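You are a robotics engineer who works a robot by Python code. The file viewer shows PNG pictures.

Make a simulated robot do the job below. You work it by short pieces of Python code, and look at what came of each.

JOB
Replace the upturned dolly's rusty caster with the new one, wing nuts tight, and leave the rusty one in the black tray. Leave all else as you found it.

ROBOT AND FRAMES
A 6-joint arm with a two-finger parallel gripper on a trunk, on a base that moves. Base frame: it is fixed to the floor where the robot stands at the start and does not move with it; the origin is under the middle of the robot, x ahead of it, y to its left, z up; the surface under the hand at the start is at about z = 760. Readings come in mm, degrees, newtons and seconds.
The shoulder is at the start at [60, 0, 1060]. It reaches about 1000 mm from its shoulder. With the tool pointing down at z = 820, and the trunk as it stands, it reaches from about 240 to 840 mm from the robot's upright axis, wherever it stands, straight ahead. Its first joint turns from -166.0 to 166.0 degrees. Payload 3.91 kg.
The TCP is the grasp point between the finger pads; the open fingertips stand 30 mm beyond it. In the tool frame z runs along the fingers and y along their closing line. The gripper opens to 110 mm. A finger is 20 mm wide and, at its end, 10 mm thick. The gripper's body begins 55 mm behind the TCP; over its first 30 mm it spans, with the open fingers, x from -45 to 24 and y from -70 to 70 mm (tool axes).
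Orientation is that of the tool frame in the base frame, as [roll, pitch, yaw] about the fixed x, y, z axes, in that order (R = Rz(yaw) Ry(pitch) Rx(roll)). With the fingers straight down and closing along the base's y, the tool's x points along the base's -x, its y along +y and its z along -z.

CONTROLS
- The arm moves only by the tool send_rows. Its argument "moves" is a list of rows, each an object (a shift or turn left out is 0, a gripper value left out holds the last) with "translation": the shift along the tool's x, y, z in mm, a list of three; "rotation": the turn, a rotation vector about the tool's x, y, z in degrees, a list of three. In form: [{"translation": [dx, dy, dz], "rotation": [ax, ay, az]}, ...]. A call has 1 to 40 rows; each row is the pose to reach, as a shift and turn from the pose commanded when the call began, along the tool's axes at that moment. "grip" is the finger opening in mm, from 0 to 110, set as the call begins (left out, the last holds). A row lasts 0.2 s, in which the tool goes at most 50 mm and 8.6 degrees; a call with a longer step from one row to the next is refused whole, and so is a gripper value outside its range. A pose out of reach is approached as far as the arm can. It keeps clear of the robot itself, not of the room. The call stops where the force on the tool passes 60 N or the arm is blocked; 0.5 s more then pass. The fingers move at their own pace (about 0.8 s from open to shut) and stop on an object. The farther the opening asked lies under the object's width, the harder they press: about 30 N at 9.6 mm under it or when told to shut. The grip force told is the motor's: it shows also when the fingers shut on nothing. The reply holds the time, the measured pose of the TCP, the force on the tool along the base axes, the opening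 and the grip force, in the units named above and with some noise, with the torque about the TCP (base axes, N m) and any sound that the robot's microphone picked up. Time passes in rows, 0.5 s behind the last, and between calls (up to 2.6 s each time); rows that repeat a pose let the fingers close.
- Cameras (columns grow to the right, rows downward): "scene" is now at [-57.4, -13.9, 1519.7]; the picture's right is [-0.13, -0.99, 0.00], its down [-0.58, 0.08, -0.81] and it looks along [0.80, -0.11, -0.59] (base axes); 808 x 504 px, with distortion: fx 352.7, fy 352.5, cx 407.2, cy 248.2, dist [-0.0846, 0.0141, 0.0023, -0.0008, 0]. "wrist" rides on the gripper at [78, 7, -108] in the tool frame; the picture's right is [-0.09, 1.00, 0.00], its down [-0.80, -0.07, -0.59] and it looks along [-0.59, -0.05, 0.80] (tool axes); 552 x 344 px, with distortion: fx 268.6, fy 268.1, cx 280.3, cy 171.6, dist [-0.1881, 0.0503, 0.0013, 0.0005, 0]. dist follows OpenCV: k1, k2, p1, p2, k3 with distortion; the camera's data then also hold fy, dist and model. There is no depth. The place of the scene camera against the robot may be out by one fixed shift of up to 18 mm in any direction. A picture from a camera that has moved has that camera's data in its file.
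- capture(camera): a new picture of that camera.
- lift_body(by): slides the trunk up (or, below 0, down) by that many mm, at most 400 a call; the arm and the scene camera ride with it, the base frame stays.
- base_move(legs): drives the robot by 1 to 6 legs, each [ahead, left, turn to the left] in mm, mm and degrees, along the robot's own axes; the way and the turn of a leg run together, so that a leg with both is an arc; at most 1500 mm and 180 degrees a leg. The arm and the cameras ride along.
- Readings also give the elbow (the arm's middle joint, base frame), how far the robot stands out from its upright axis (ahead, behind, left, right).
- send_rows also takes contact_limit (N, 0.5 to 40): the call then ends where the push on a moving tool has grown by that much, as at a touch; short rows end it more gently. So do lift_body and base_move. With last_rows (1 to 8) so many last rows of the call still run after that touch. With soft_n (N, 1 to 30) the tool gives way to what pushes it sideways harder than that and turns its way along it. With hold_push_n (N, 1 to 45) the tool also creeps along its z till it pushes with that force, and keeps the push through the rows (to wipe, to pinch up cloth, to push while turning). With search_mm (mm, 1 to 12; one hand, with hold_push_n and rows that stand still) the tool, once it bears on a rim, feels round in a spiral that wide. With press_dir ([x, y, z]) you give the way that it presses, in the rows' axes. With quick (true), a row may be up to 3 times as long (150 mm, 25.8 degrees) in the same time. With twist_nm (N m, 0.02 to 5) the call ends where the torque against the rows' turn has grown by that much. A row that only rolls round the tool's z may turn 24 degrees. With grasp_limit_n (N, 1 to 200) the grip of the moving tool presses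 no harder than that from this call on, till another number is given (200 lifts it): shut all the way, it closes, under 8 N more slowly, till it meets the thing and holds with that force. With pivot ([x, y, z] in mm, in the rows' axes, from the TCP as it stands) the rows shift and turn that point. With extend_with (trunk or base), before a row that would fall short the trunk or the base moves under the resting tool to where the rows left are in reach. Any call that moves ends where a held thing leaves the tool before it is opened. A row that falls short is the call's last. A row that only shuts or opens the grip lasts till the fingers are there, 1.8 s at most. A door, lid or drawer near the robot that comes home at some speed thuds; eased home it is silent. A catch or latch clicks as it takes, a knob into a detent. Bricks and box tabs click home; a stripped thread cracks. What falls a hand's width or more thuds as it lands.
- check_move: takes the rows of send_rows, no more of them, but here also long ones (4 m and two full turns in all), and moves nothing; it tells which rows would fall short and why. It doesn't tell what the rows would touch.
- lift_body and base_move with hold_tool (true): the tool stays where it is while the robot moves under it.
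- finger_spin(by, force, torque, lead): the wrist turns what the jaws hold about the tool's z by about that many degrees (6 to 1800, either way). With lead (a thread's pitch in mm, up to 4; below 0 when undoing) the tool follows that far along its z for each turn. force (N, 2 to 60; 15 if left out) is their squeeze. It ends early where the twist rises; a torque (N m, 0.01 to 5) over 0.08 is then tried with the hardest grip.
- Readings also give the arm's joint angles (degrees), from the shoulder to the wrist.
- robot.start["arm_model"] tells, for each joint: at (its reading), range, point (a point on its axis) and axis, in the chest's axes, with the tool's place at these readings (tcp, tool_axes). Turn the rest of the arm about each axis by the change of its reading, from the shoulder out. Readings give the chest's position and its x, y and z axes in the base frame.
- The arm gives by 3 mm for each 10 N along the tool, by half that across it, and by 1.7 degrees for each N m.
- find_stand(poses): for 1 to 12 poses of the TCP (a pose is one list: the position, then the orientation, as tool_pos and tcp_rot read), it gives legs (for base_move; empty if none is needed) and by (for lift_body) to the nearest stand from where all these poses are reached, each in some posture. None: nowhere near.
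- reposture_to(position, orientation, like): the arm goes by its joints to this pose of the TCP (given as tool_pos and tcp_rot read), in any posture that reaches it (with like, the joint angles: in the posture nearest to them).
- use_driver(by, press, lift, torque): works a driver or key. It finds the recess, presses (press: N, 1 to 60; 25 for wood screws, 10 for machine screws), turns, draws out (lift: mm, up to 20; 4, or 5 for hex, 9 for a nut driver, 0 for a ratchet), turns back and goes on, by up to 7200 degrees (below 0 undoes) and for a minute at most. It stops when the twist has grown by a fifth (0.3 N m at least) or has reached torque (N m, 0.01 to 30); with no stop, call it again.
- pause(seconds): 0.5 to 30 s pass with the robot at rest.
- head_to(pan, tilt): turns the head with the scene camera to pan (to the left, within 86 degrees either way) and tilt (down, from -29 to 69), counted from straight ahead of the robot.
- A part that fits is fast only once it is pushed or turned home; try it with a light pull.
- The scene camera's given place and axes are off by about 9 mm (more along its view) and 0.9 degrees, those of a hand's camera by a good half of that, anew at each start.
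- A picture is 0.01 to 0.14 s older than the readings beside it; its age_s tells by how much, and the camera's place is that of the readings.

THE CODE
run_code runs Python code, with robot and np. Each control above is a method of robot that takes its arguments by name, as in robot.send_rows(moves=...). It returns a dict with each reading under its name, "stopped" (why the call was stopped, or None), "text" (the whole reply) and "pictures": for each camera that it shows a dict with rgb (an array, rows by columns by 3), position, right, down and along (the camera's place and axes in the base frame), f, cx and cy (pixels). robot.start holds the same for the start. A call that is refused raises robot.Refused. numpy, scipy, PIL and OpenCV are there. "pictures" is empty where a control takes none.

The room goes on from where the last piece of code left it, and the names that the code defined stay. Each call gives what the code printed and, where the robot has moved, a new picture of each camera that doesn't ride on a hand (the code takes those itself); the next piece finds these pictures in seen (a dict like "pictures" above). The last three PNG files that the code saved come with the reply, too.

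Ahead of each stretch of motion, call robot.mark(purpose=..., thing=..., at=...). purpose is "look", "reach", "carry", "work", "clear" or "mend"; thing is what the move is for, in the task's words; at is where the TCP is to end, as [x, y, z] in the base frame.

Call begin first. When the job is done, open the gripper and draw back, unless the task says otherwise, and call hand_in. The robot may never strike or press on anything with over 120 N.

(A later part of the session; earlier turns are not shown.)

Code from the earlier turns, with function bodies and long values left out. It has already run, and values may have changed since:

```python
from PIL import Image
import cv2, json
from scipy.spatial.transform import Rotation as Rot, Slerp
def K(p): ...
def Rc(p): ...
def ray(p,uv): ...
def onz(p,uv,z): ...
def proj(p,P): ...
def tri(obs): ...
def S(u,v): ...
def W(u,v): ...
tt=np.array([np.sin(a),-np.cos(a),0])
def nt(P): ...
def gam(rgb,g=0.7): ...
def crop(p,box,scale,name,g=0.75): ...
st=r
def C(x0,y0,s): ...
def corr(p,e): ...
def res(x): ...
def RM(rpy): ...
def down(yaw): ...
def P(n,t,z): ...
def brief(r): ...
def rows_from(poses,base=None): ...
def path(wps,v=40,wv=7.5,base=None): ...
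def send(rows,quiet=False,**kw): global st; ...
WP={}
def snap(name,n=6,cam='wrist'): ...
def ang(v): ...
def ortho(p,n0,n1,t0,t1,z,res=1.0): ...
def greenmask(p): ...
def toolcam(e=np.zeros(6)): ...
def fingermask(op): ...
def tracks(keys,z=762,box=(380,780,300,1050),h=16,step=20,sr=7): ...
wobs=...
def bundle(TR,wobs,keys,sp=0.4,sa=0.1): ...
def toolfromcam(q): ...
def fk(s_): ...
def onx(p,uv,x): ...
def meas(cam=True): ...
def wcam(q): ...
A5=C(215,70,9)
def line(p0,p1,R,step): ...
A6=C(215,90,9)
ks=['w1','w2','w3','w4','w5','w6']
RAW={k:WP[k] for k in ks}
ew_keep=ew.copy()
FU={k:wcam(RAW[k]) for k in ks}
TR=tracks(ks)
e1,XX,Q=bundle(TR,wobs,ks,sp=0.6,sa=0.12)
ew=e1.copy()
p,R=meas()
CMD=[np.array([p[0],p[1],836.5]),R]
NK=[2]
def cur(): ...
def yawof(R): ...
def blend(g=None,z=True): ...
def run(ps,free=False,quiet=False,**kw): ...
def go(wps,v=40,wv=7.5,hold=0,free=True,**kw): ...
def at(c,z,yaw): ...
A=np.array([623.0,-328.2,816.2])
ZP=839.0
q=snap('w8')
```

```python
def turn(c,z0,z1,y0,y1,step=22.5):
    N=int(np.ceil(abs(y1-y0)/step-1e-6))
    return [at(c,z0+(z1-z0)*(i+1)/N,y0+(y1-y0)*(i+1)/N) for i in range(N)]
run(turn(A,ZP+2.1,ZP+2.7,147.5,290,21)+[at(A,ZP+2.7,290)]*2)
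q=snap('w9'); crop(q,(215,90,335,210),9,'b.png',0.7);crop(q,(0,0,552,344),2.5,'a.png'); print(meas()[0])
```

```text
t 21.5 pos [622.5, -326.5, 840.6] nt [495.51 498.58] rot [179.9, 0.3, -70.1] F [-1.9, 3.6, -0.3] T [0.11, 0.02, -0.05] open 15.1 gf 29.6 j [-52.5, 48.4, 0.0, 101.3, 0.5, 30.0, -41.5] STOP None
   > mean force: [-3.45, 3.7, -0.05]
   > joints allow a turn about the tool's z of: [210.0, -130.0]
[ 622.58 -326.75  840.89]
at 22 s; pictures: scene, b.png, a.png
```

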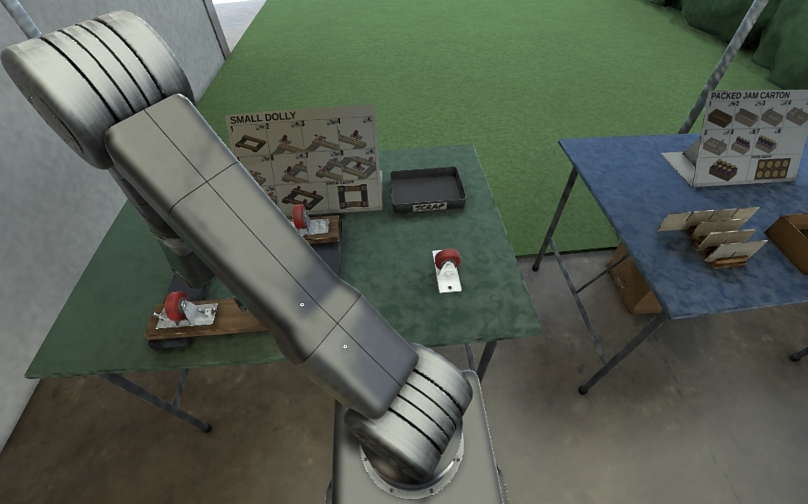

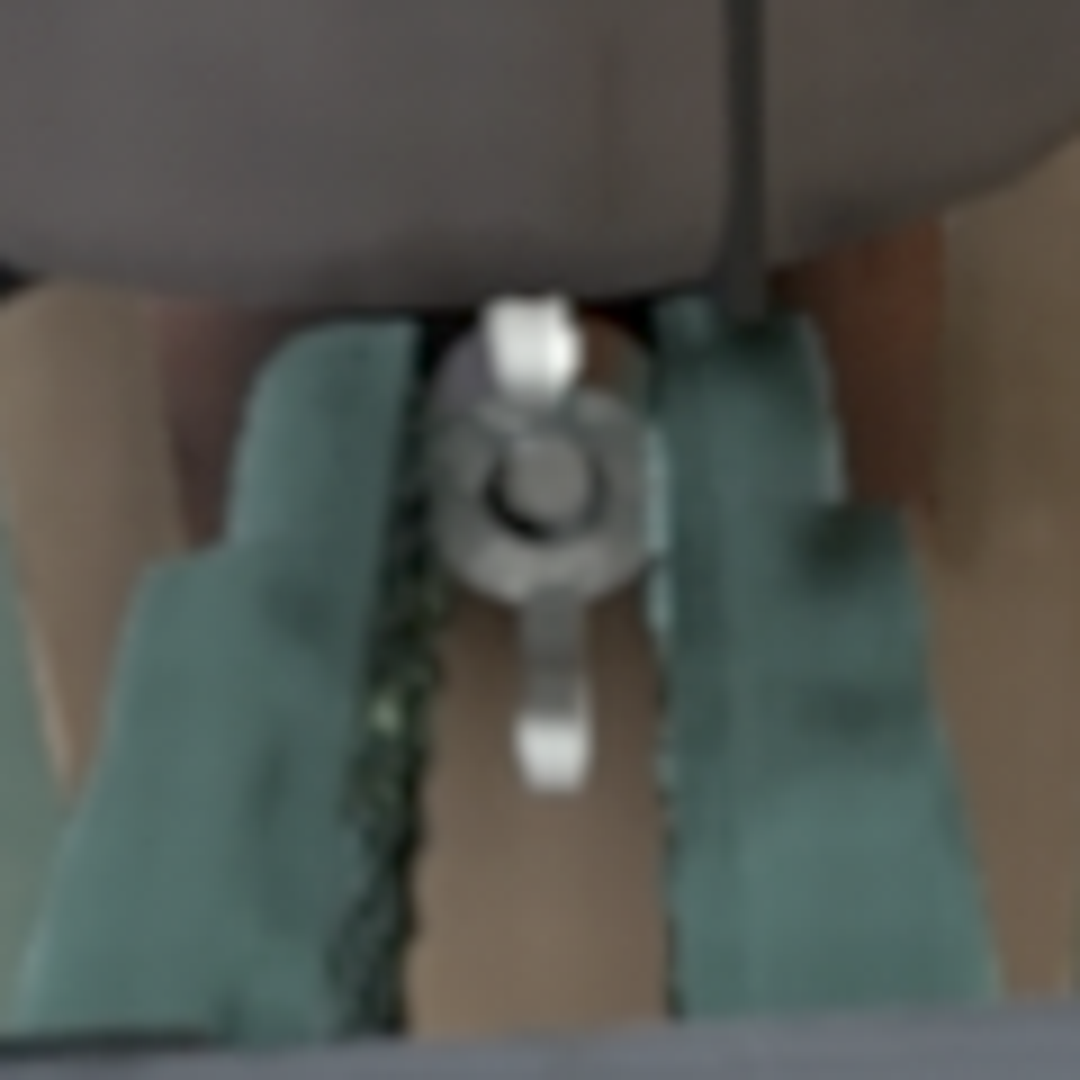

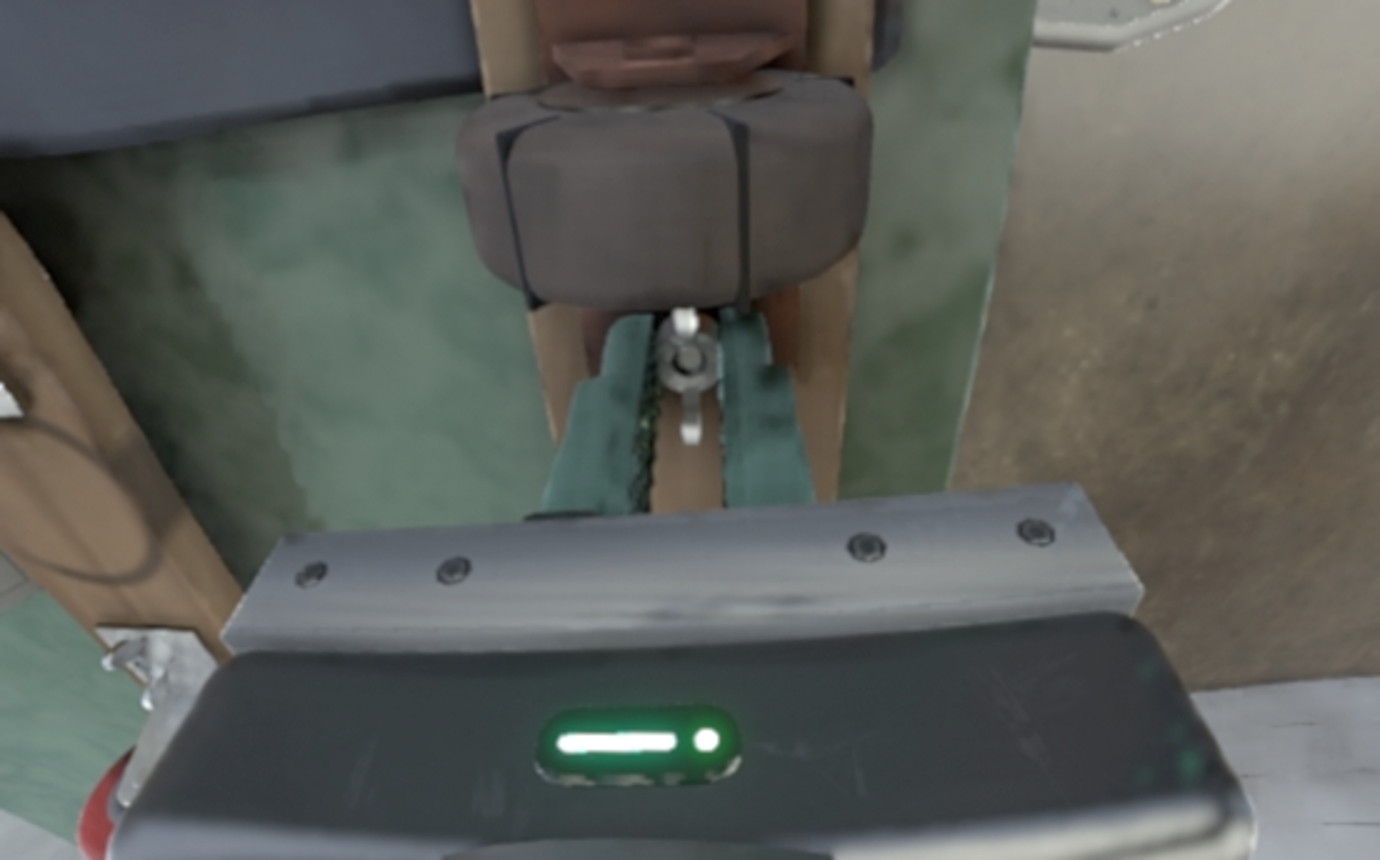

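```python
A=np.array([622.7,-327.8,816.2])
def mf(r): return np.array(r.get('mean force',r['ft_force']))
def rep(tag):
    p,R=meas(); print(tag,'t',st['t'],'cmd',CMD[0],'meas',p,'rot',st['tcp_rot'],'F',mf(st),'T',st['torque'],'op',st['opening'],'j7',st['joint angles'][6],st['stopped'],[l for l in st['text'].split('\n') if 'sound' in l or 'heard' in l])
run(turn(A,ZP+3.2,ZP+4.4,290,412,21)+[at(A,ZP+4.4,412)]*2,quiet=True); rep('end')
print(st.keys())
q=snap('w10'); crop(q,(215,90,335,210),9,'b.png',0.7);crop(q,(0,0,552,344),2.5,'a.png')
```

```text
end t 23.2 cmd [ 622.7 -327.8  843.4] meas [ 622.33 -328.3   841.3 ] rot [-179.9, 0.1, 51.9] F [-2.    3.22 -2.32] T [0.06, -0.02, -0.01] op 15.1 j7 -163.3 None []
dict_keys(['stopped', 'text', 't', 'tool_pos', 'tcp_rot', 'ft_force', 'mean force', 'torque', 'opening', 'grip_force', 'joint angles', 'elbow', "joints allow a turn about the tool's z of", 'trunk travel left (down, up)', 'robot x, y, heading', 'stands out', 'chest position', 'chest axes', 'head pan, tilt', 'pictures'])
at 23 s; pictures: scene, b.png, a.png
```

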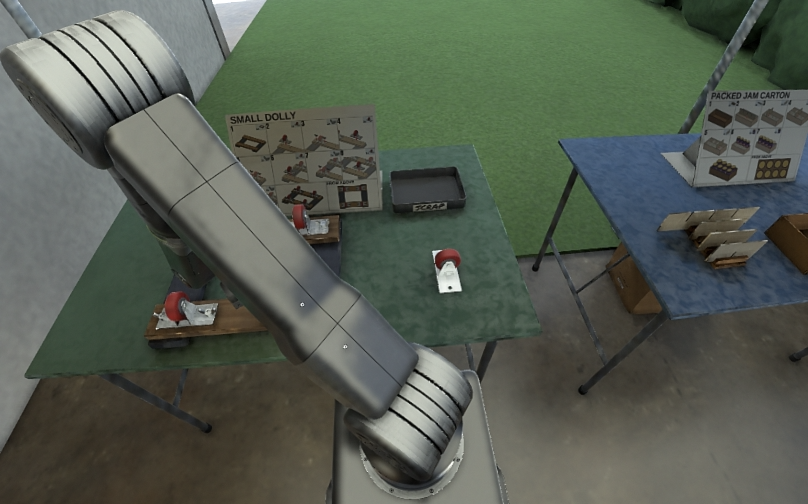

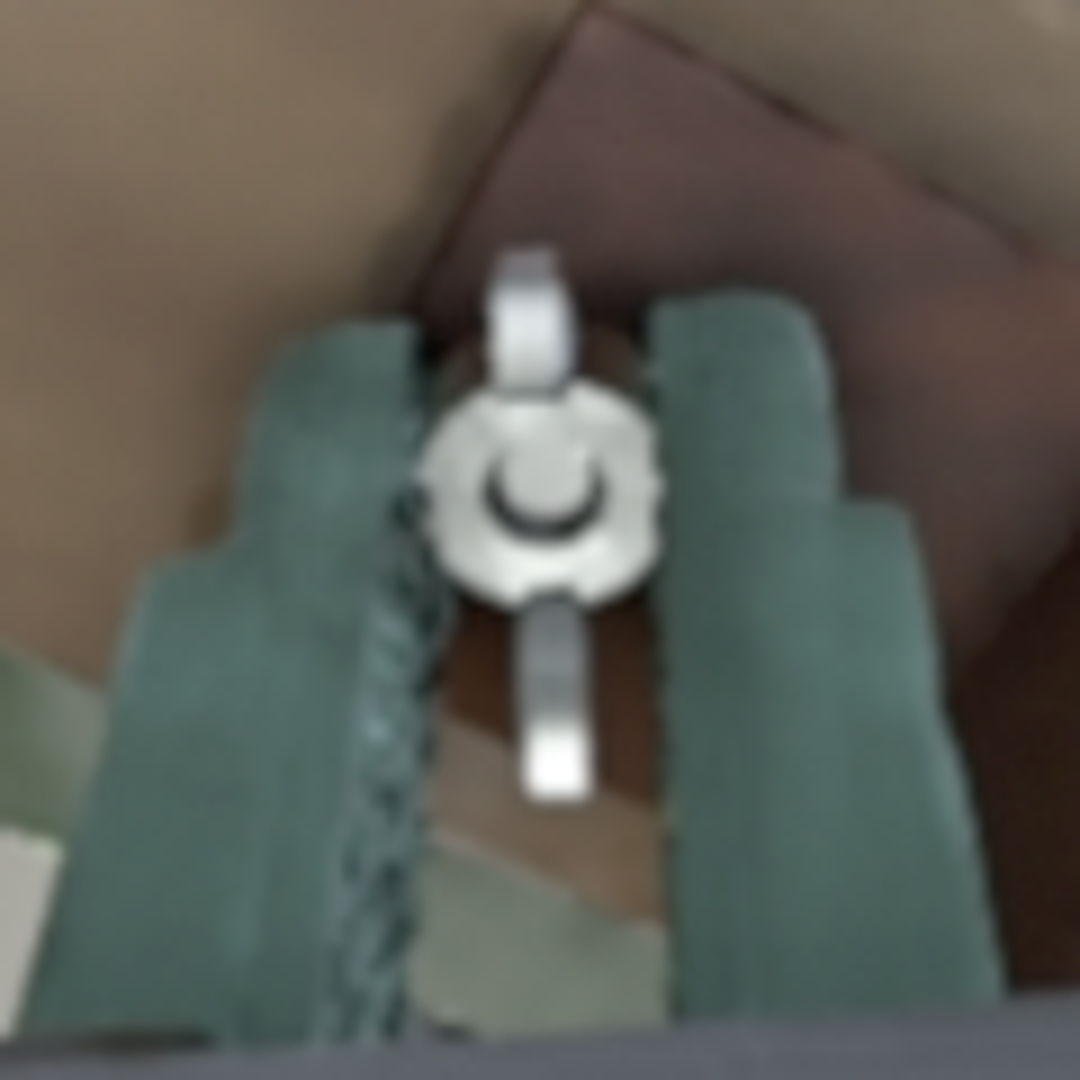

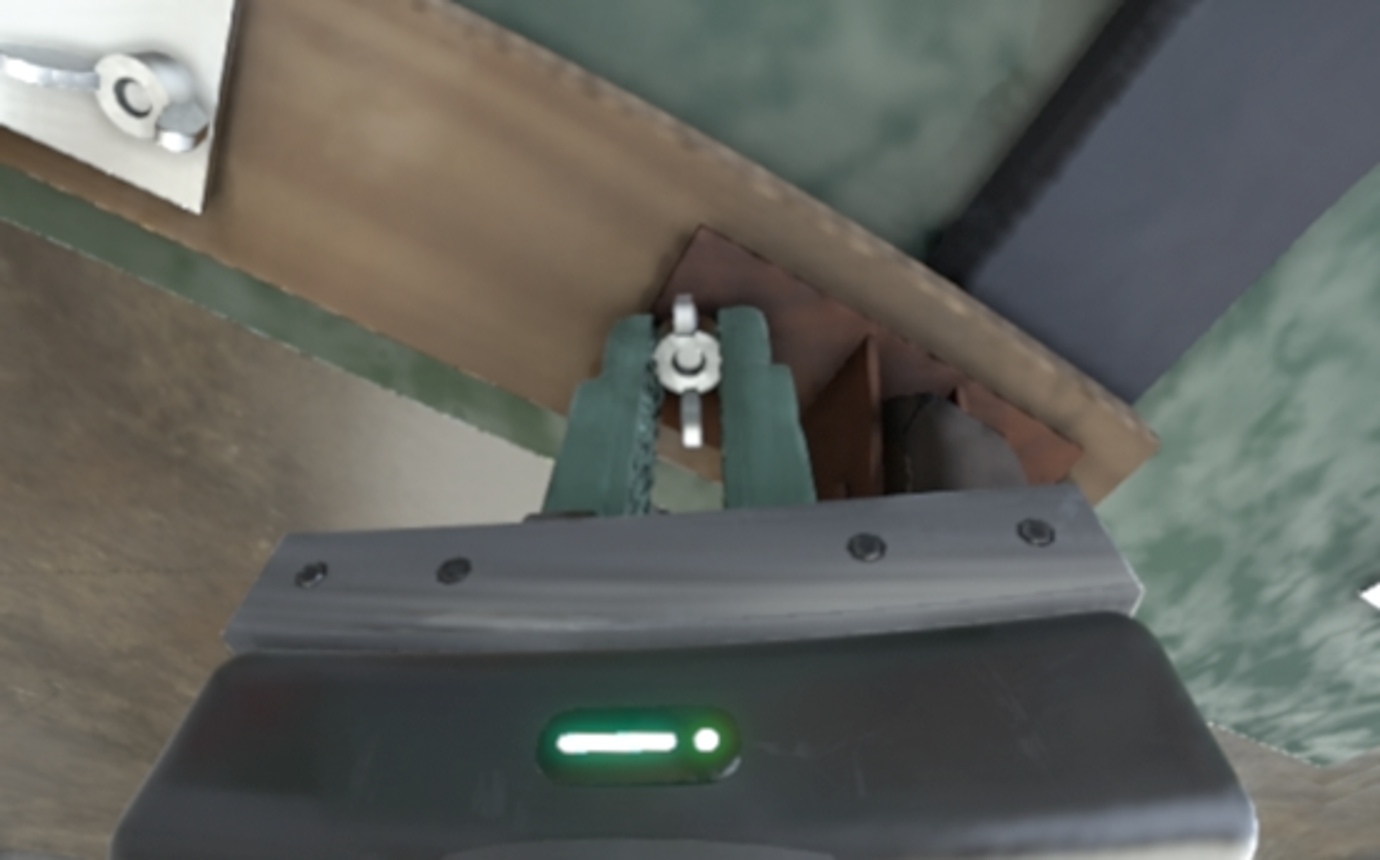

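```python
CMD[0]=CMD[0]+np.array([0,-0.7,-0.9]); NK[0]=3
def regrip(c,zg,yaw1,yaw0,op=28,lift=23):
    p0,R0=cur(); zt=zg+lift
    ps=[(p0,R0)]*2+[at(c,p0[2]+7,yaw0),at(c,zt,yaw0)]+turn(c,zt,zt,yaw0,yaw1,23.5)+[at(c,zt-9,yaw1),at(c,zg+3,yaw1),at(c,zg,yaw1)]
    return run(ps,grip=op,free=True,quiet=True)
PITCH=1.25
N={'c':A,'yaw':412.,'psi':410.,'turned':302.,'lo':85.,'hi':412.}
def plan(psi,lim,sgn,dm=15):
    "start yaw nearest to lim (sgn=+1: from above) with the wings within dm of the jaws"
    for k in range(0,200):
        y=lim+sgn*k; d=(psi-y+90)%180-90
        if abs(d)<=dm: return y,d
SHEET=[]
def tile(q,box=(225,95,325,195),s=4): return np.array(Image.fromarray(gam(q['rgb'])).crop(box).resize(((box[2]-box[0])*s,(box[3]-box[1])*s),Image.BICUBIC))
def sheet(name='a.png',cols=4):
    T=list(SHEET); SHEET.clear()
    while len(T)%cols and len(T)>cols: T.append(np.zeros_like(T[0]))
    Image.fromarray(np.vstack([np.hstack(T[i:i+cols]) for i in range(0,len(T),cols)])).save(name)
def undo(N,pull=1.5):
    c=N['c']; y,d=plan(N['psi'],N['lo'],1); zg=ZP+1.5+PITCH*N['turned']/360
    r=regrip(c,zg,y,N['yaw']); N['yaw']=y; rep('open'); SHEET.append(tile(snap('x',3)))
    if r['stopped'] or np.linalg.norm(r['ft_force'])>4.5: return 'odd'
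    z1=zg+PITCH*(N['hi']-y)/360+pull
    r=run([cur()]*3+turn(c,zg+0.3,z1,y,N['hi'],23.5)+[at(c,z1,N['hi'])]*3,grip=0,quiet=True)
    N['turned']+=N['hi']-y; N['yaw']=N['hi']; N['psi']=N['hi']+d; rep('TURNED %d'%N['turned']); SHEET.append(tile(snap('x',3)))
    if r['stopped'] or np.linalg.norm(mf(r))>10: return 'odd'
    return 'held' if mf(r)[2]<-1.5 else 'free?'
for i in range(2):
    s_=undo(N); print(s_)
    if s_!='held': break
sheet()
```

```text
open t 27.4 cmd [ 622.71 -327.49  841.4 ] meas [ 622.73 -326.54  840.96] rot [-179.7, -0.1, -145.2] F [-0.9  0.   0.1] T [0.01, -0.01, 0.02] op 28.1 j7 34.2 None []
TURNED 499 t 30.9 cmd [ 622.7  -327.8   843.73] meas [ 622.82 -327.21  841.82] rot [-179.9, 0.1, 52.2] F [ 1.13  2.98 -2.16] T [0.07, 0.01, 0.02] op 14.9 j7 -163.6 None []
held
open t 35.2 cmd [ 622.49 -327.6   842.24] meas [ 621.65 -326.78  842.27] rot [180.0, 0.0, -128.1] F [ 0.4  0.7 -0.1] T [-0.01, -0.01, 0.0] op 27.8 j7 17.1 None []
TURNED 679 t 38.4 cmd [ 622.7  -327.8   844.36] meas [ 622.36 -327.36  844.24] rot [-179.9, -0.1, 52.2] F [-3.43  3.04 -4.02] T [-0.01, 0.02, -0.02] op 14.8 j7 -163.5 None []
held
at 38 s; pictures: scene, a.png
```

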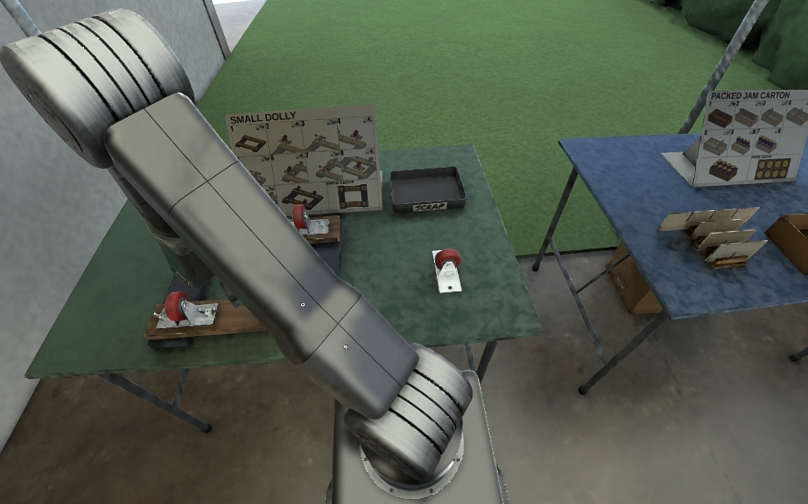

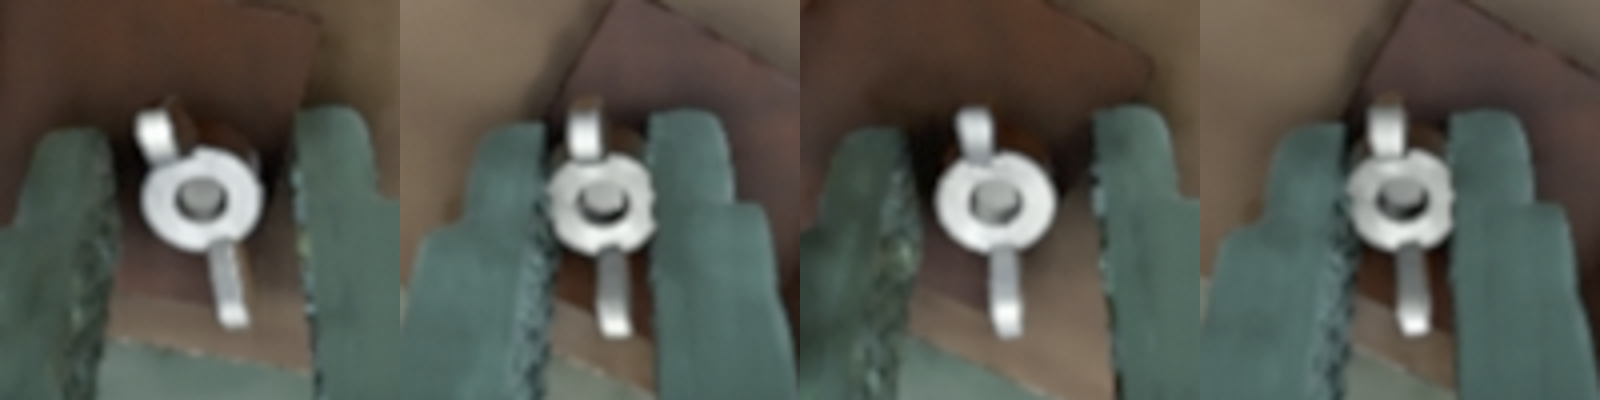

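```python
def wingangle(q,dz=0):
    "wing direction relative to the jaws (deg, counter-clockwise from above)"
    tc=toolcam(ew); g=cv2.GaussianBlur(q['rgb'].astype(np.float32).min(2),(0,0),1.2); best=[]
    ds=np.arange(-45,46)
    for d in ds:
        u=np.array([np.cos(np.radians(d)),-np.sin(np.radians(d)),0])
        pts=[-u*r_+[0,0,15.5+dz] for r_ in (14,15,16,17)]+[u*r_+[0,0,16+dz] for r_ in (13,14,15,16)]
        uv=proj(tc,pts).astype(np.float32); best.append(cv2.remap(g,uv[None,:,0],uv[None,:,1],cv2.INTER_LINEAR).mean())
    b=np.array(best); m=b>b.max()-0.25*(b.max()-b.min()); return float(ds[m].mean())
print([wingangle(WP[k]) for k in ('w6','w8','w9','w10','x')])
N.update(lo=80.,hi=418.,psi=412+wingangle(WP['x']),turned=667.)
def undo(N,pull=1.5):
    c=N['c']; y,d=plan(N['psi'],N['lo'],1,27); zg=ZP+1.5+PITCH*N['turned']/360
    if y>N['lo']+20: y,d=plan(N['psi'],N['lo'],1,1)
    r=regrip(c,zg,y,N['yaw']); N['yaw']=y; rep('open'); SHEET.append(tile(snap('x',3)))
    if r['stopped'] or np.linalg.norm(r['ft_force'])>4.5: return 'odd'
    z1=zg+PITCH*(N['hi']-y)/360+pull
    r=run([cur()]*3+turn(c,zg+0.3,z1,y,N['hi'],23.5)+[at(c,z1,N['hi'])]*3,grip=0,quiet=True)
    q=snap('x',3); d2=wingangle(q); SHEET.append(tile(q))
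    N['turned']+=N['hi']-y+d2-d; N['yaw']=N['hi']; N['psi']=N['hi']+d2; rep('TURNED %d d %.0f>%.0f'%(N['turned'],d,d2))
    if r['stopped'] or np.linalg.norm(mf(r))>10: return 'odd'
    return 'held' if mf(r)[2]<-1.5 else 'free?'
for i in range(1):
    s_=undo(N); print(s_)
    if s_!='held': break
sheet()
```

```text
[-0.5, -4.0, -3.5, -2.5, 1.5]
open t 44.3 cmd [ 622.9  -327.7   842.76] meas [ 623.71 -327.32  842.54] rot [179.8, 0.1, 79.7] F [-1.2  0.2 -0.5] T [0.0, 0.0, 0.03] op 28.0 j7 169.5 None []
TURNED 1004 d -26>-28 t 48.8 cmd [ 622.7  -327.8   845.49] meas [ 622.85 -327.32  844.1 ] rot [-179.9, -0.1, 57.9] F [ 0.21  0.27 -6.21] T [0.02, 0.0, 0.02] op 15.5 j7 -169.2 None []
held
at 49 s; pictures: scene, a.png
```

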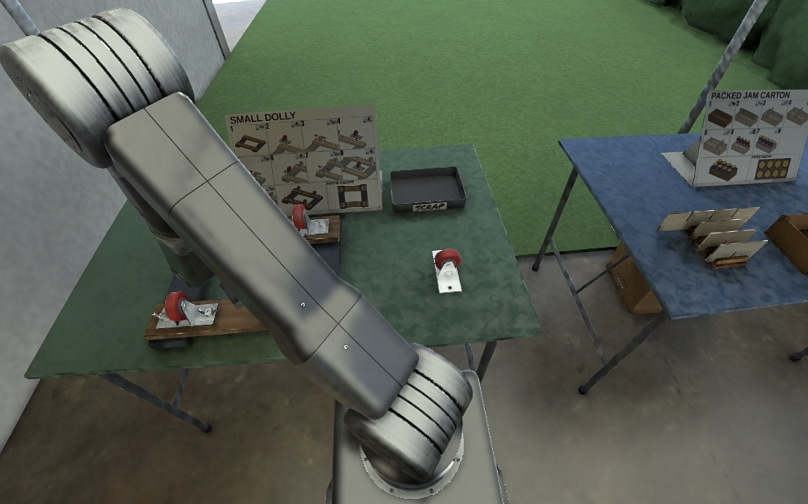

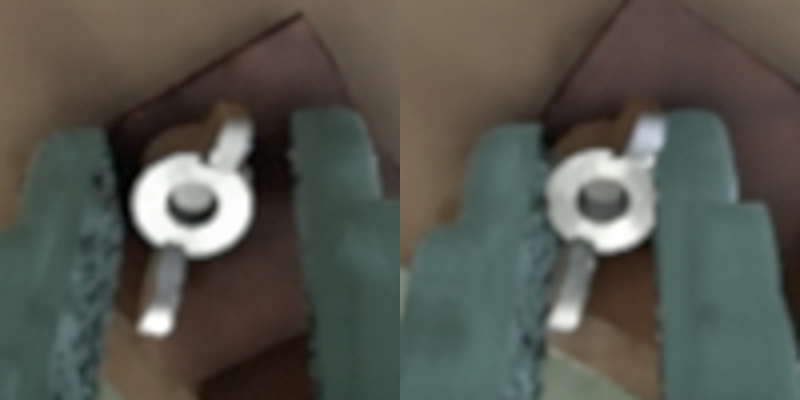

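```python
PITCH=1.0
def undo(N,pull=1.5):
    c=N['c']; y,d=plan(N['psi'],N['lo'],1,27); zg=ZP+1.8+PITCH*N['turned']/360
    if y>N['lo']+40: y,d=plan(N['psi'],N['lo']+60,1,22)
    r=regrip(c,zg,y,N['yaw']); N['yaw']=y; rep('open'); SHEET.append(tile(snap('x',3)))
    if r['stopped'] or np.linalg.norm(r['ft_force'])>4.5: return 'odd'
    zg=CMD[0][2]; z1=zg+PITCH*(N['hi']-y)/360+pull
    r=run([cur()]*3+turn(c,zg+0.3,z1,y,N['hi'],23.5)+[at(c,z1,N['hi'])]*3,grip=0,quiet=True)
    q=snap('x',3); d2=wingangle(q); SHEET.append(tile(q))
    N['turned']+=N['hi']-y+d2-d; N['yaw']=N['hi']; N['psi']=N['hi']+d2; rep('TURNED %d d %.0f>%.0f'%(N['turned'],d,d2))
    if r['stopped'] or np.linalg.norm(mf(r))>11 or abs(d2-d)>25: return 'odd'
    return 'held' if mf(r)[2]<-1.5 else 'free?'
for i in range(4):
    s_=undo(N); print(s_)
    if s_!='held': break
sheet()
```

```text
open t 53.4 cmd [ 622.65 -327.56  843.62] meas [ 622.45 -326.61  843.75] rot [179.9, -0.1, -171.1] F [-0.2 -0.1  0.5] T [0.02, 0.03, -0.03] op 27.6 j7 59.9 None []
TURNED 1232 d 22>21 t 57.2 cmd [ 622.7  -327.8   845.76] meas [ 622.57 -327.27  845.33] rot [-180.0, -0.3, 58.1] F [ 0.44  3.77 -0.95] T [0.02, -0.02, -0.05] op 16.1 j7 -169.2 None []
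free?
at 57 s; pictures: scene, a.png
```

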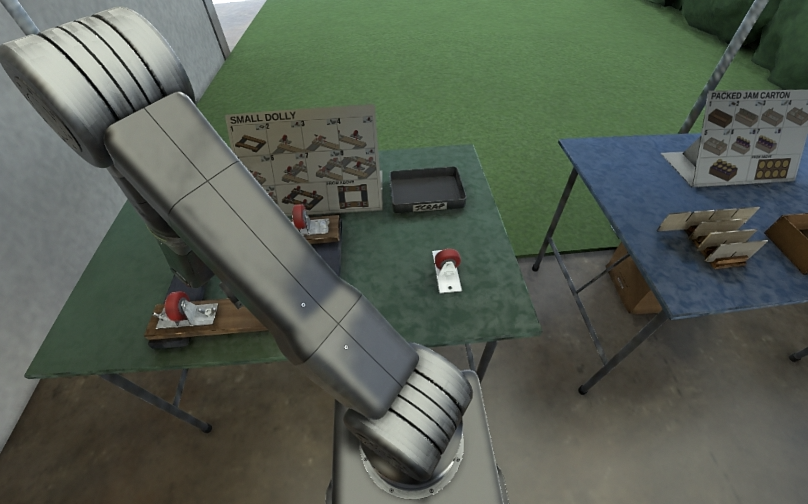

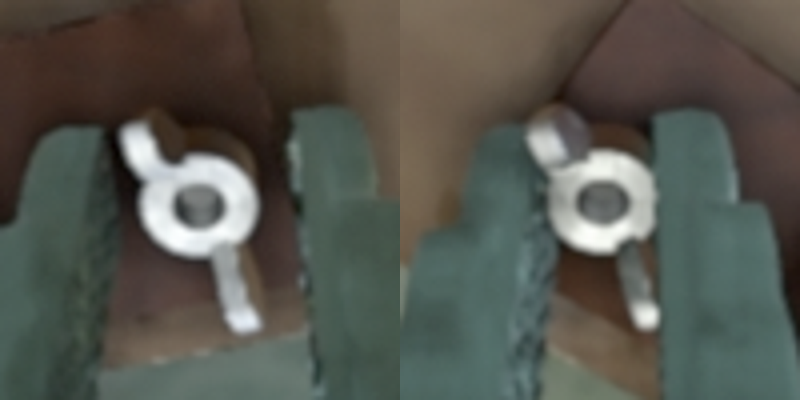

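```python
run([at(A,CMD[0][2]+1.6,418)]*3,quiet=True); rep('pull')
```

```text
pull t 57.9 cmd [ 622.7  -327.8   847.36] meas [ 622.56 -327.39  845.14] rot [-180.0, -0.3, 58.1] F [-0.02  3.92 -6.53] T [0.04, -0.05, -0.02] op 16.1 j7 -169.2 None []
at 58 s; pictures: scene
```

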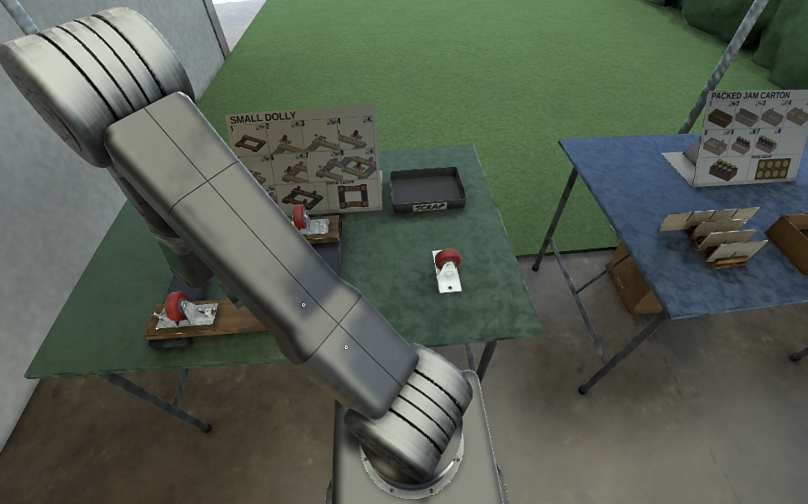

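```python
PITCH=1.2
for i in range(4):
    s_=undo(N,1.9); print(s_)
    if s_!='held': break
sheet()
```

```text
open t 63.7 cmd [ 622.74 -327.78  844.97] meas [ 622.9  -327.71  845.24] rot [-179.9, 0.2, 80.0] F [ 0.8  1.1 -1.2] T [-0.01, 0.0, 0.0] op 28.0 j7 168.7 None []
TURNED 1570 d -1>-1 t 68.5 cmd [ 622.7 -327.8  848. ] meas [ 622.84 -327.58  848.27] rot [180.0, 0.3, 57.8] F [ 0.2  -0.11 -0.07] T [-0.04, 0.0, 0.0] op 15.0 j7 -169.0 None []
free?
at 68 s; pictures: scene, a.png
```

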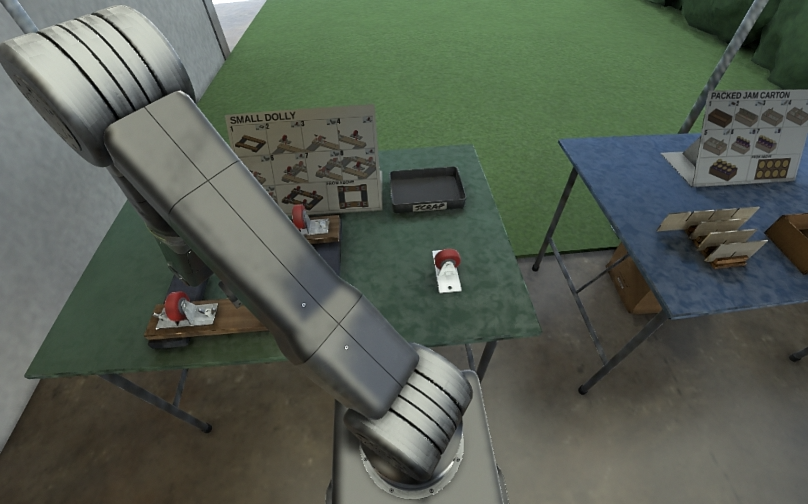

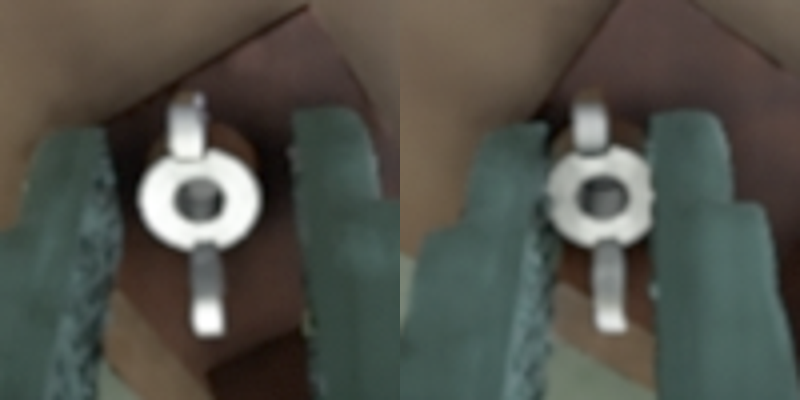

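```python
snap('A_free')
DA=P(496,437,0)
robot.mark(purpose='carry',thing='inner wing nut (set aside on the board)',at=[DA[0],DA[1],ZP-1])
r=run([at(A,z,418) for z in (851,855,859,863)],contact_limit=6,quiet=True); rep('lift')
if not r['stopped']:
    go([at(A+(DA-A)*0.25,869,408),at(A+(DA-A)*0.8,862,385),at(DA,847,377.5)],v=25,wv=8,quiet=True); rep('over')
    q=snap('A_over'); crop(q,(0,0,552,344),2.5,'a.png'); crop(q,(215,70,435,210),6,'b.png')
```

```text
lift t 69.7 cmd [ 622.7 -327.8  863. ] meas [ 623.2  -327.67  864.11] rot [180.0, 0.2, 57.7] F [ 0.5  0.6 -0.1] T [0.03, -0.02, 0.0] op 15.1 j7 -169.1 None []
over t 71.6 cmd [ 604.41 -267.64  846.97] meas [ 604.26 -267.69  846.86] rot [180.0, 0.0, 17.5] F [-0.5 -0.2 -0.6] T [0.02, -0.03, -0.01] op 15.0 j7 -124.0 None []
at 72 s; pictures: scene, a.png, b.png
```

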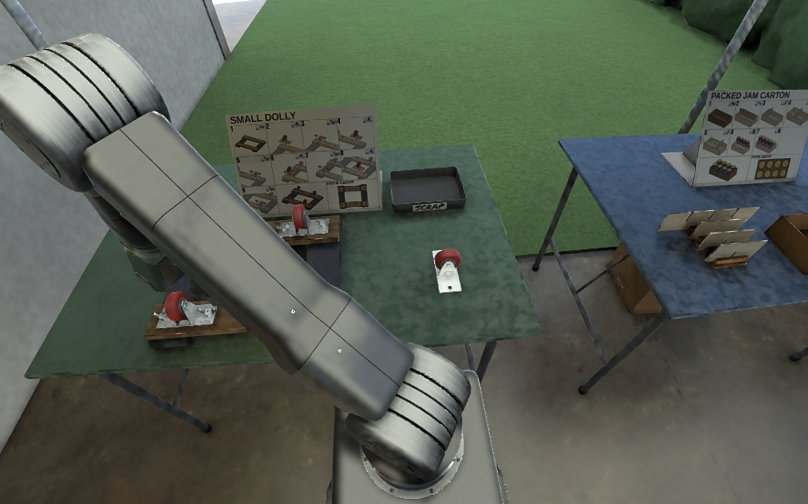

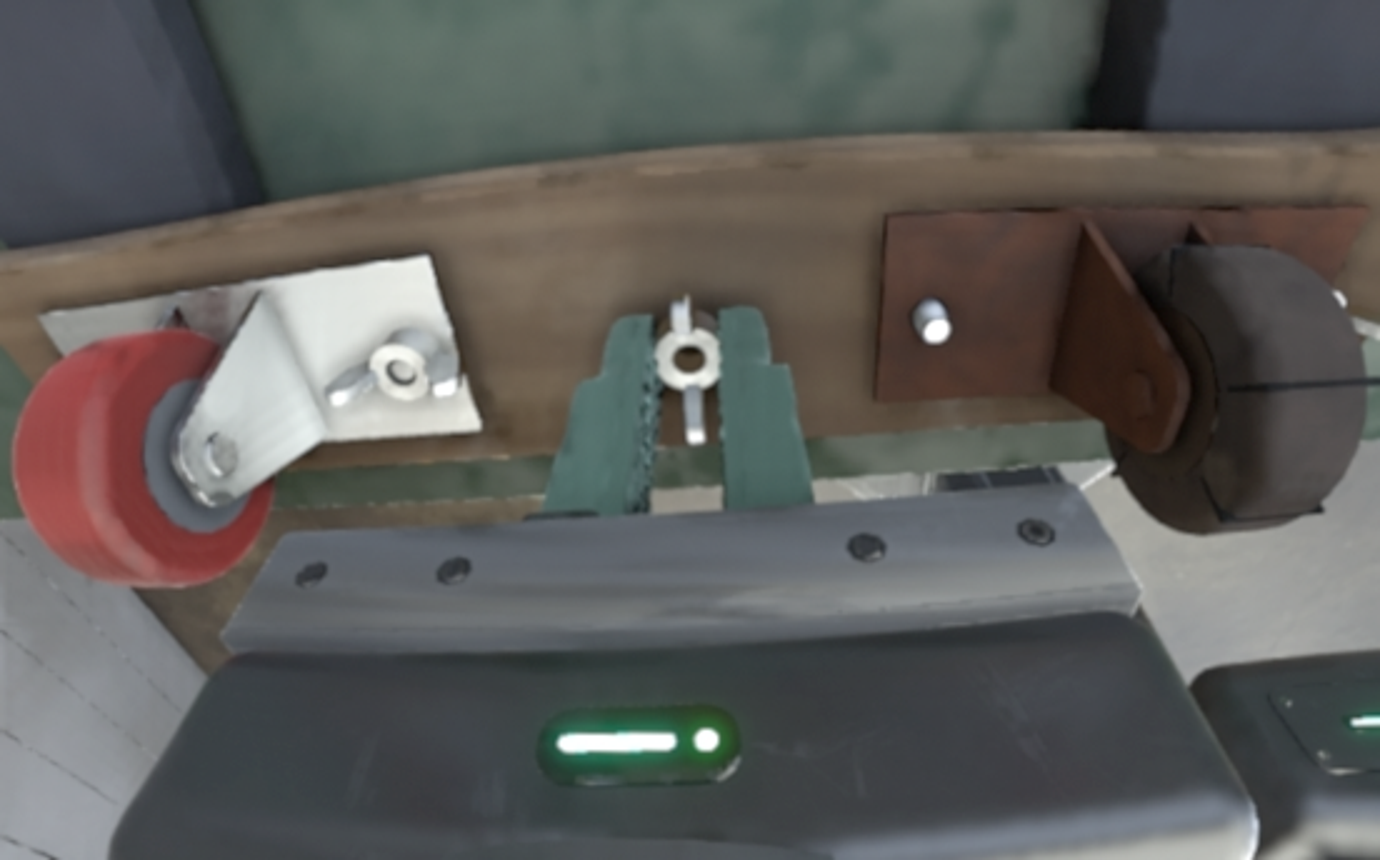

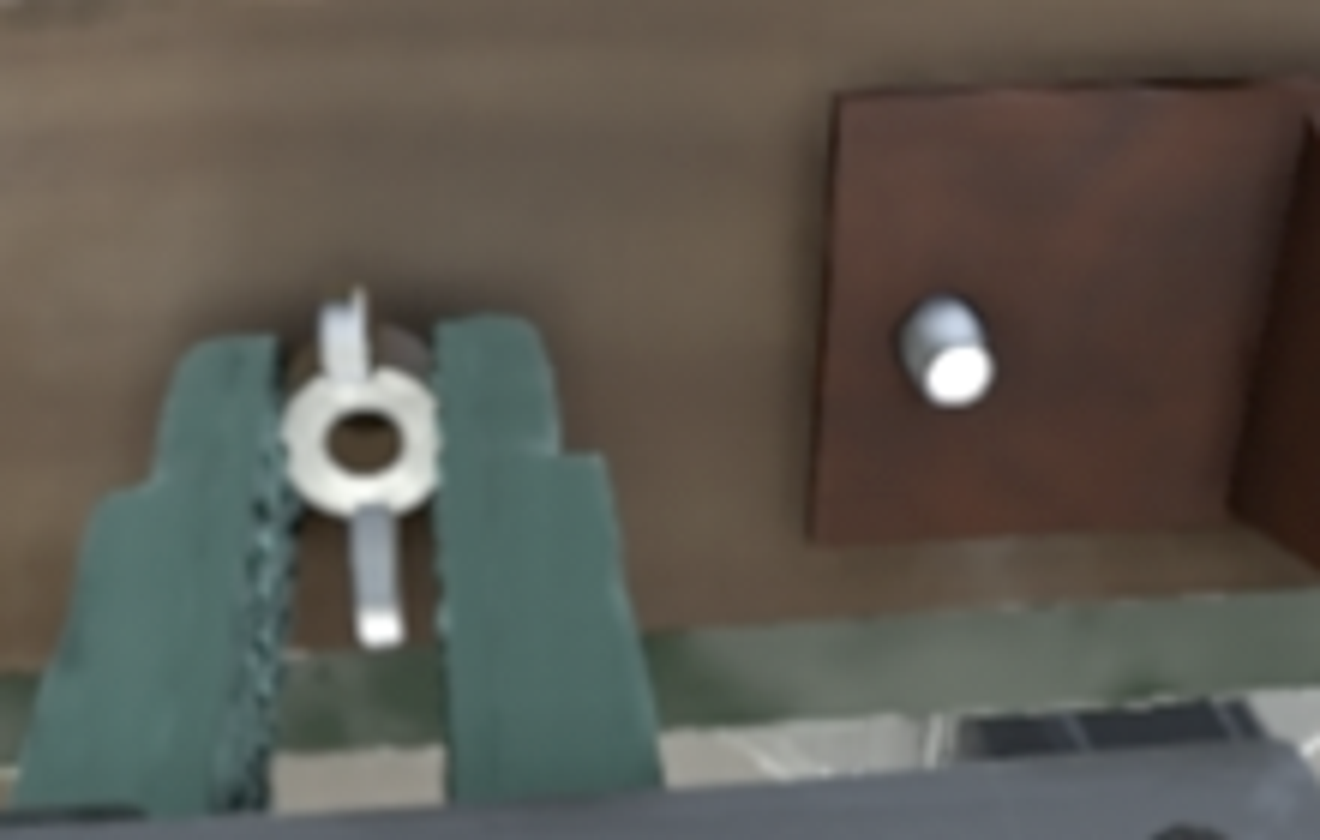

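```python
r=run([at(DA,z,377.5) for z in (843,840.5,839,837.5,836,834.5,833)],contact_limit=4,quiet=True); rep('set')
DA_meas=meas()[0]; snap('A_set')
if r['stopped']:
    robot.mark(purpose='clear',thing='inner wing nut',at=[DA[0],DA[1],870])
    p0,R0=cur()
    run([(p0,R0)]*3+[at(DA,p0[2]+8,377.5),at(DA,870,377.5)],grip=30,free=True,quiet=True); rep('up')
    q=snap('A_left'); crop(q,(0,0,552,344),2.5,'a.png')
```

```text
set t 73.3 cmd [ 605.4  -266.91  838.3 ] meas [ 605.4  -266.91  838.3 ] rot [180.0, 0.0, 17.6] F [-0.6 -0.6  0.5] T [-0.01, 0.03, 0.0] op 15.0 j7 -124.3 stopped in row 6: the force on the tool changed by as much as was asked; the commanded pose now lies on the row's line, as far along as the tool got []
up t 75.0 cmd [ 604.29 -268.28  869.99] meas [ 604.14 -268.94  869.99] rot [179.9, 0.1, 17.6] F [-0.2 -0.2 -0.1] T [-0.01, 0.0, -0.03] op 29.5 j7 -124.2 None []
at 75 s; pictures: scene, a.png
```

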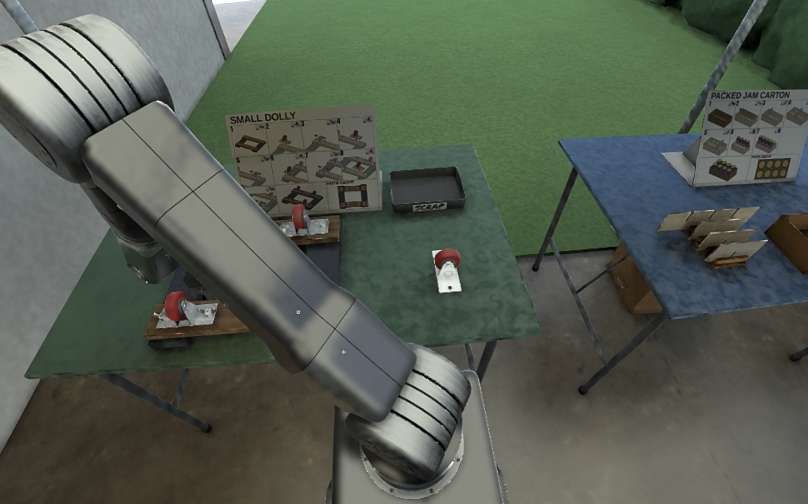

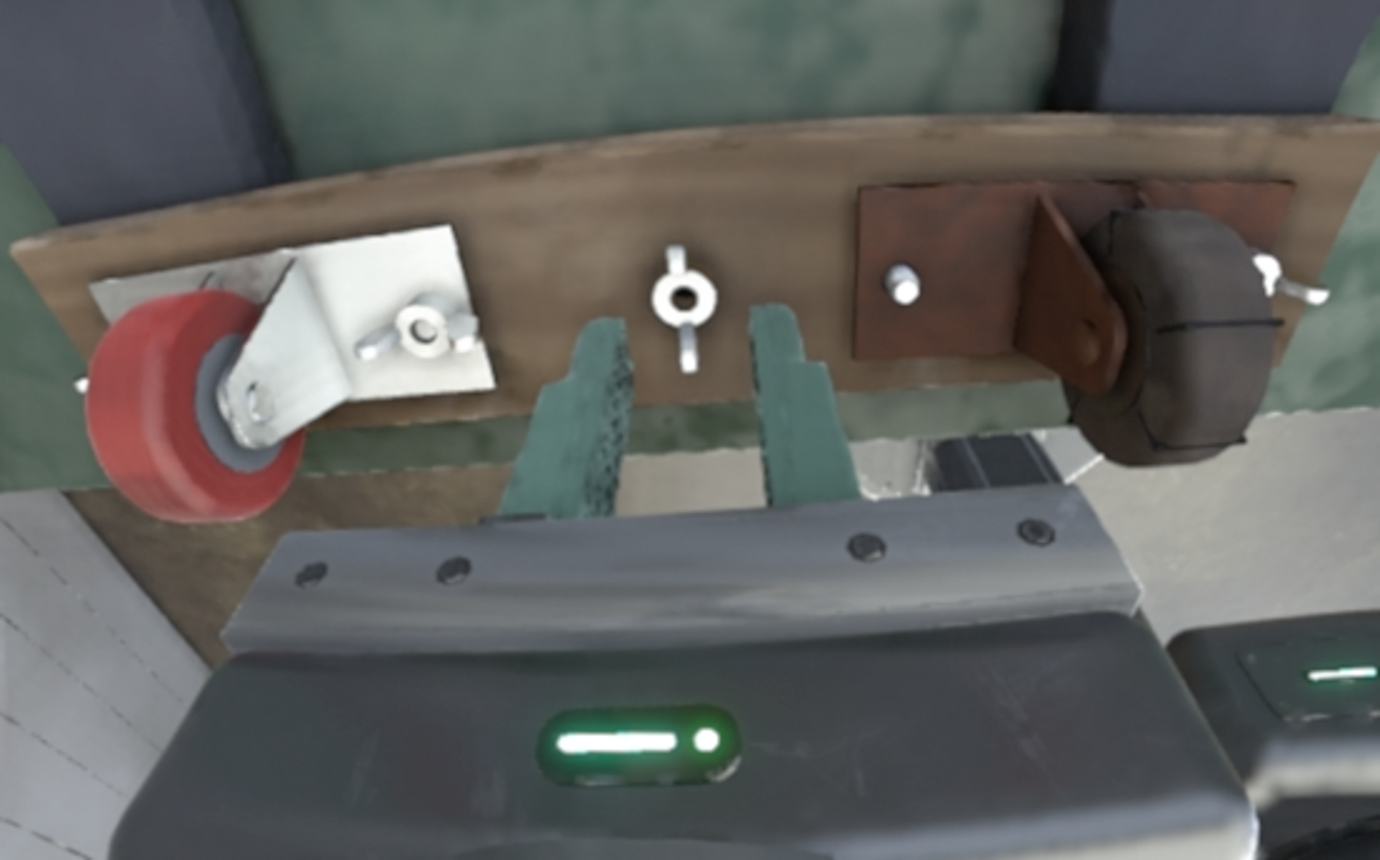

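```python
from scipy.ndimage import gaussian_filter1d
def arc(pts,y0,y1,v=40,wv=22,smooth=12,f0=0.,f1=1.):
    "rounded polyline from the commanded pose, yaw changing on the way"
    PP=np.array([CMD[0]]+[np.array(p,float) for p in pts]); s=np.r_[0,np.cumsum(np.linalg.norm(np.diff(PP,axis=0),axis=1))]
    M=max(int(s[-1]),4); u=np.linspace(0,s[-1],M); D=np.array([np.interp(u,s,PP[:,i]) for i in range(3)]).T
    E=np.vstack([2*D[0]-D[:0:-1],D,2*D[-1]-D[-2::-1]]); D=gaussian_filter1d(E,smooth,axis=0)[M-1:2*M-1]; D[0]=PP[0];D[-1]=PP[-1]
    Y=y0+(y1-y0)*np.clip((u/s[-1]-f0)/(f1-f0),0,1)
    c=np.r_[0,np.cumsum(np.maximum(np.linalg.norm(np.diff(D,axis=0),axis=1)/v,abs(np.diff(Y))/wv))]
    n=int(np.ceil(c[-1]+1)); w_=np.ones(n); w_[0]=w_[-1]=.5; x=np.cumsum(w_)/w_.sum()*c[-1]
    return [(np.array([np.interp(k,c,D[:,i]) for i in range(3)]),down(np.interp(k,c,Y))) for k in x]
def xyz(c,z): return np.array([c[0],c[1],z],float)
B=np.array([654.8,-432.6,816.2])
robot.mark(purpose='reach',thing='outer wing nut of the rusty caster',at=[B[0],B[1],ZP+2])
ps=arc([xyz(DA+10*tt,928),xyz(B,928),xyz(B,866)],377.5,107.5); print([nt(p).round() for p,_ in ps])
run(ps,grip=30,free=True)
q=snap('B1'); crop(q,(0,0,552,344),2.5,'a.png'); crop(q,(215,70,335,190),9,'b.png',0.9); print(meas()[0],(proj(wcam(q),B)-[215,70]+.5)*9)
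```

```text
[array([496., 439., 881.]), array([496., 443., 902.]), array([496., 449., 921.]), array([496., 465., 928.]), array([496., 486., 928.]), array([495., 508., 928.]), array([495., 530., 928.]), array([495., 552., 928.]), array([495., 573., 928.]), array([495., 595., 927.]), array([494., 608., 919.]), array([494., 609., 899.]), array([494., 609., 877.]), array([494., 609., 866.])]
Traceback (most recent call last):
  File "code30", line 16, in <module>
    run(ps,grip=30,free=True)
    ~~~^^^^^^^^^^^^^^^^^^^^^^
  File "code20", line 12, in run
    r=send(rows_from(ps,cur()),quiet=quiet,**kw)
  File "code9", line 27, in send
    st=robot.send_rows(moves=rows,**kw); LOG.append({k:v for k,v in st.items() if k!='pictures'})
Refused: row 1 steps farther than a row can; nothing moved
at 75 s; pictures: scene
```

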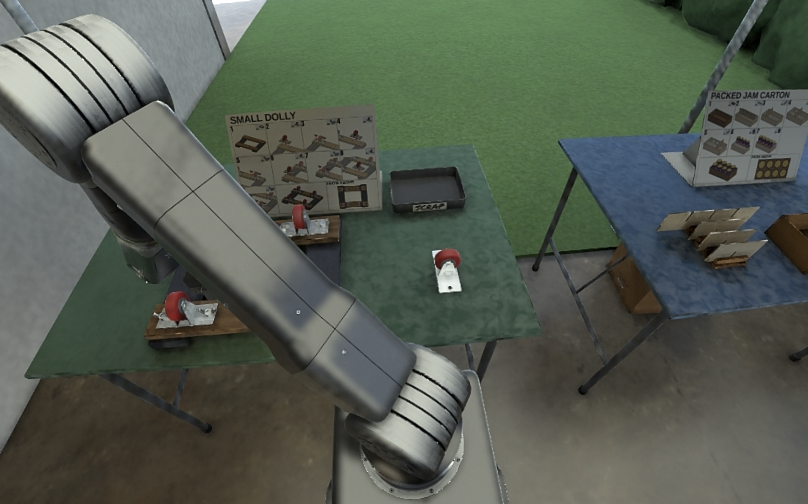

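```python
ps=arc([xyz(DA+10*tt,928),xyz(B,928),xyz(B,866)],377.5,107.5,wv=8.4); print(len(ps))
run(ps,grip=30,free=True)
q=snap('B1'); crop(q,(0,0,552,344),2.5,'a.png'); crop(q,(215,70,335,190),9,'b.png',0.9); print(meas()[0],(proj(wcam(q),B)-[215,70]+.5)*9)
```

```text
34
t 82.1 pos [653.9, -431.1, 866.0] nt [494.   607.78] rot [180.0, 0.0, 107.4] F [1.0, -0.3, 1.0] T [0.02, -0.02, 0.0] open 29.5 gf 0.1 j [-41.8, 41.2, 0.0, 112.6, 0.0, 26.1, 130.8] STOP None
   > joints allow a turn about the tool's z of: [40.0, -300.0]
[ 653.68 -431.6   866.49] [[566.22 509.08]]
at 82 s; pictures: scene, a.png, b.png
```

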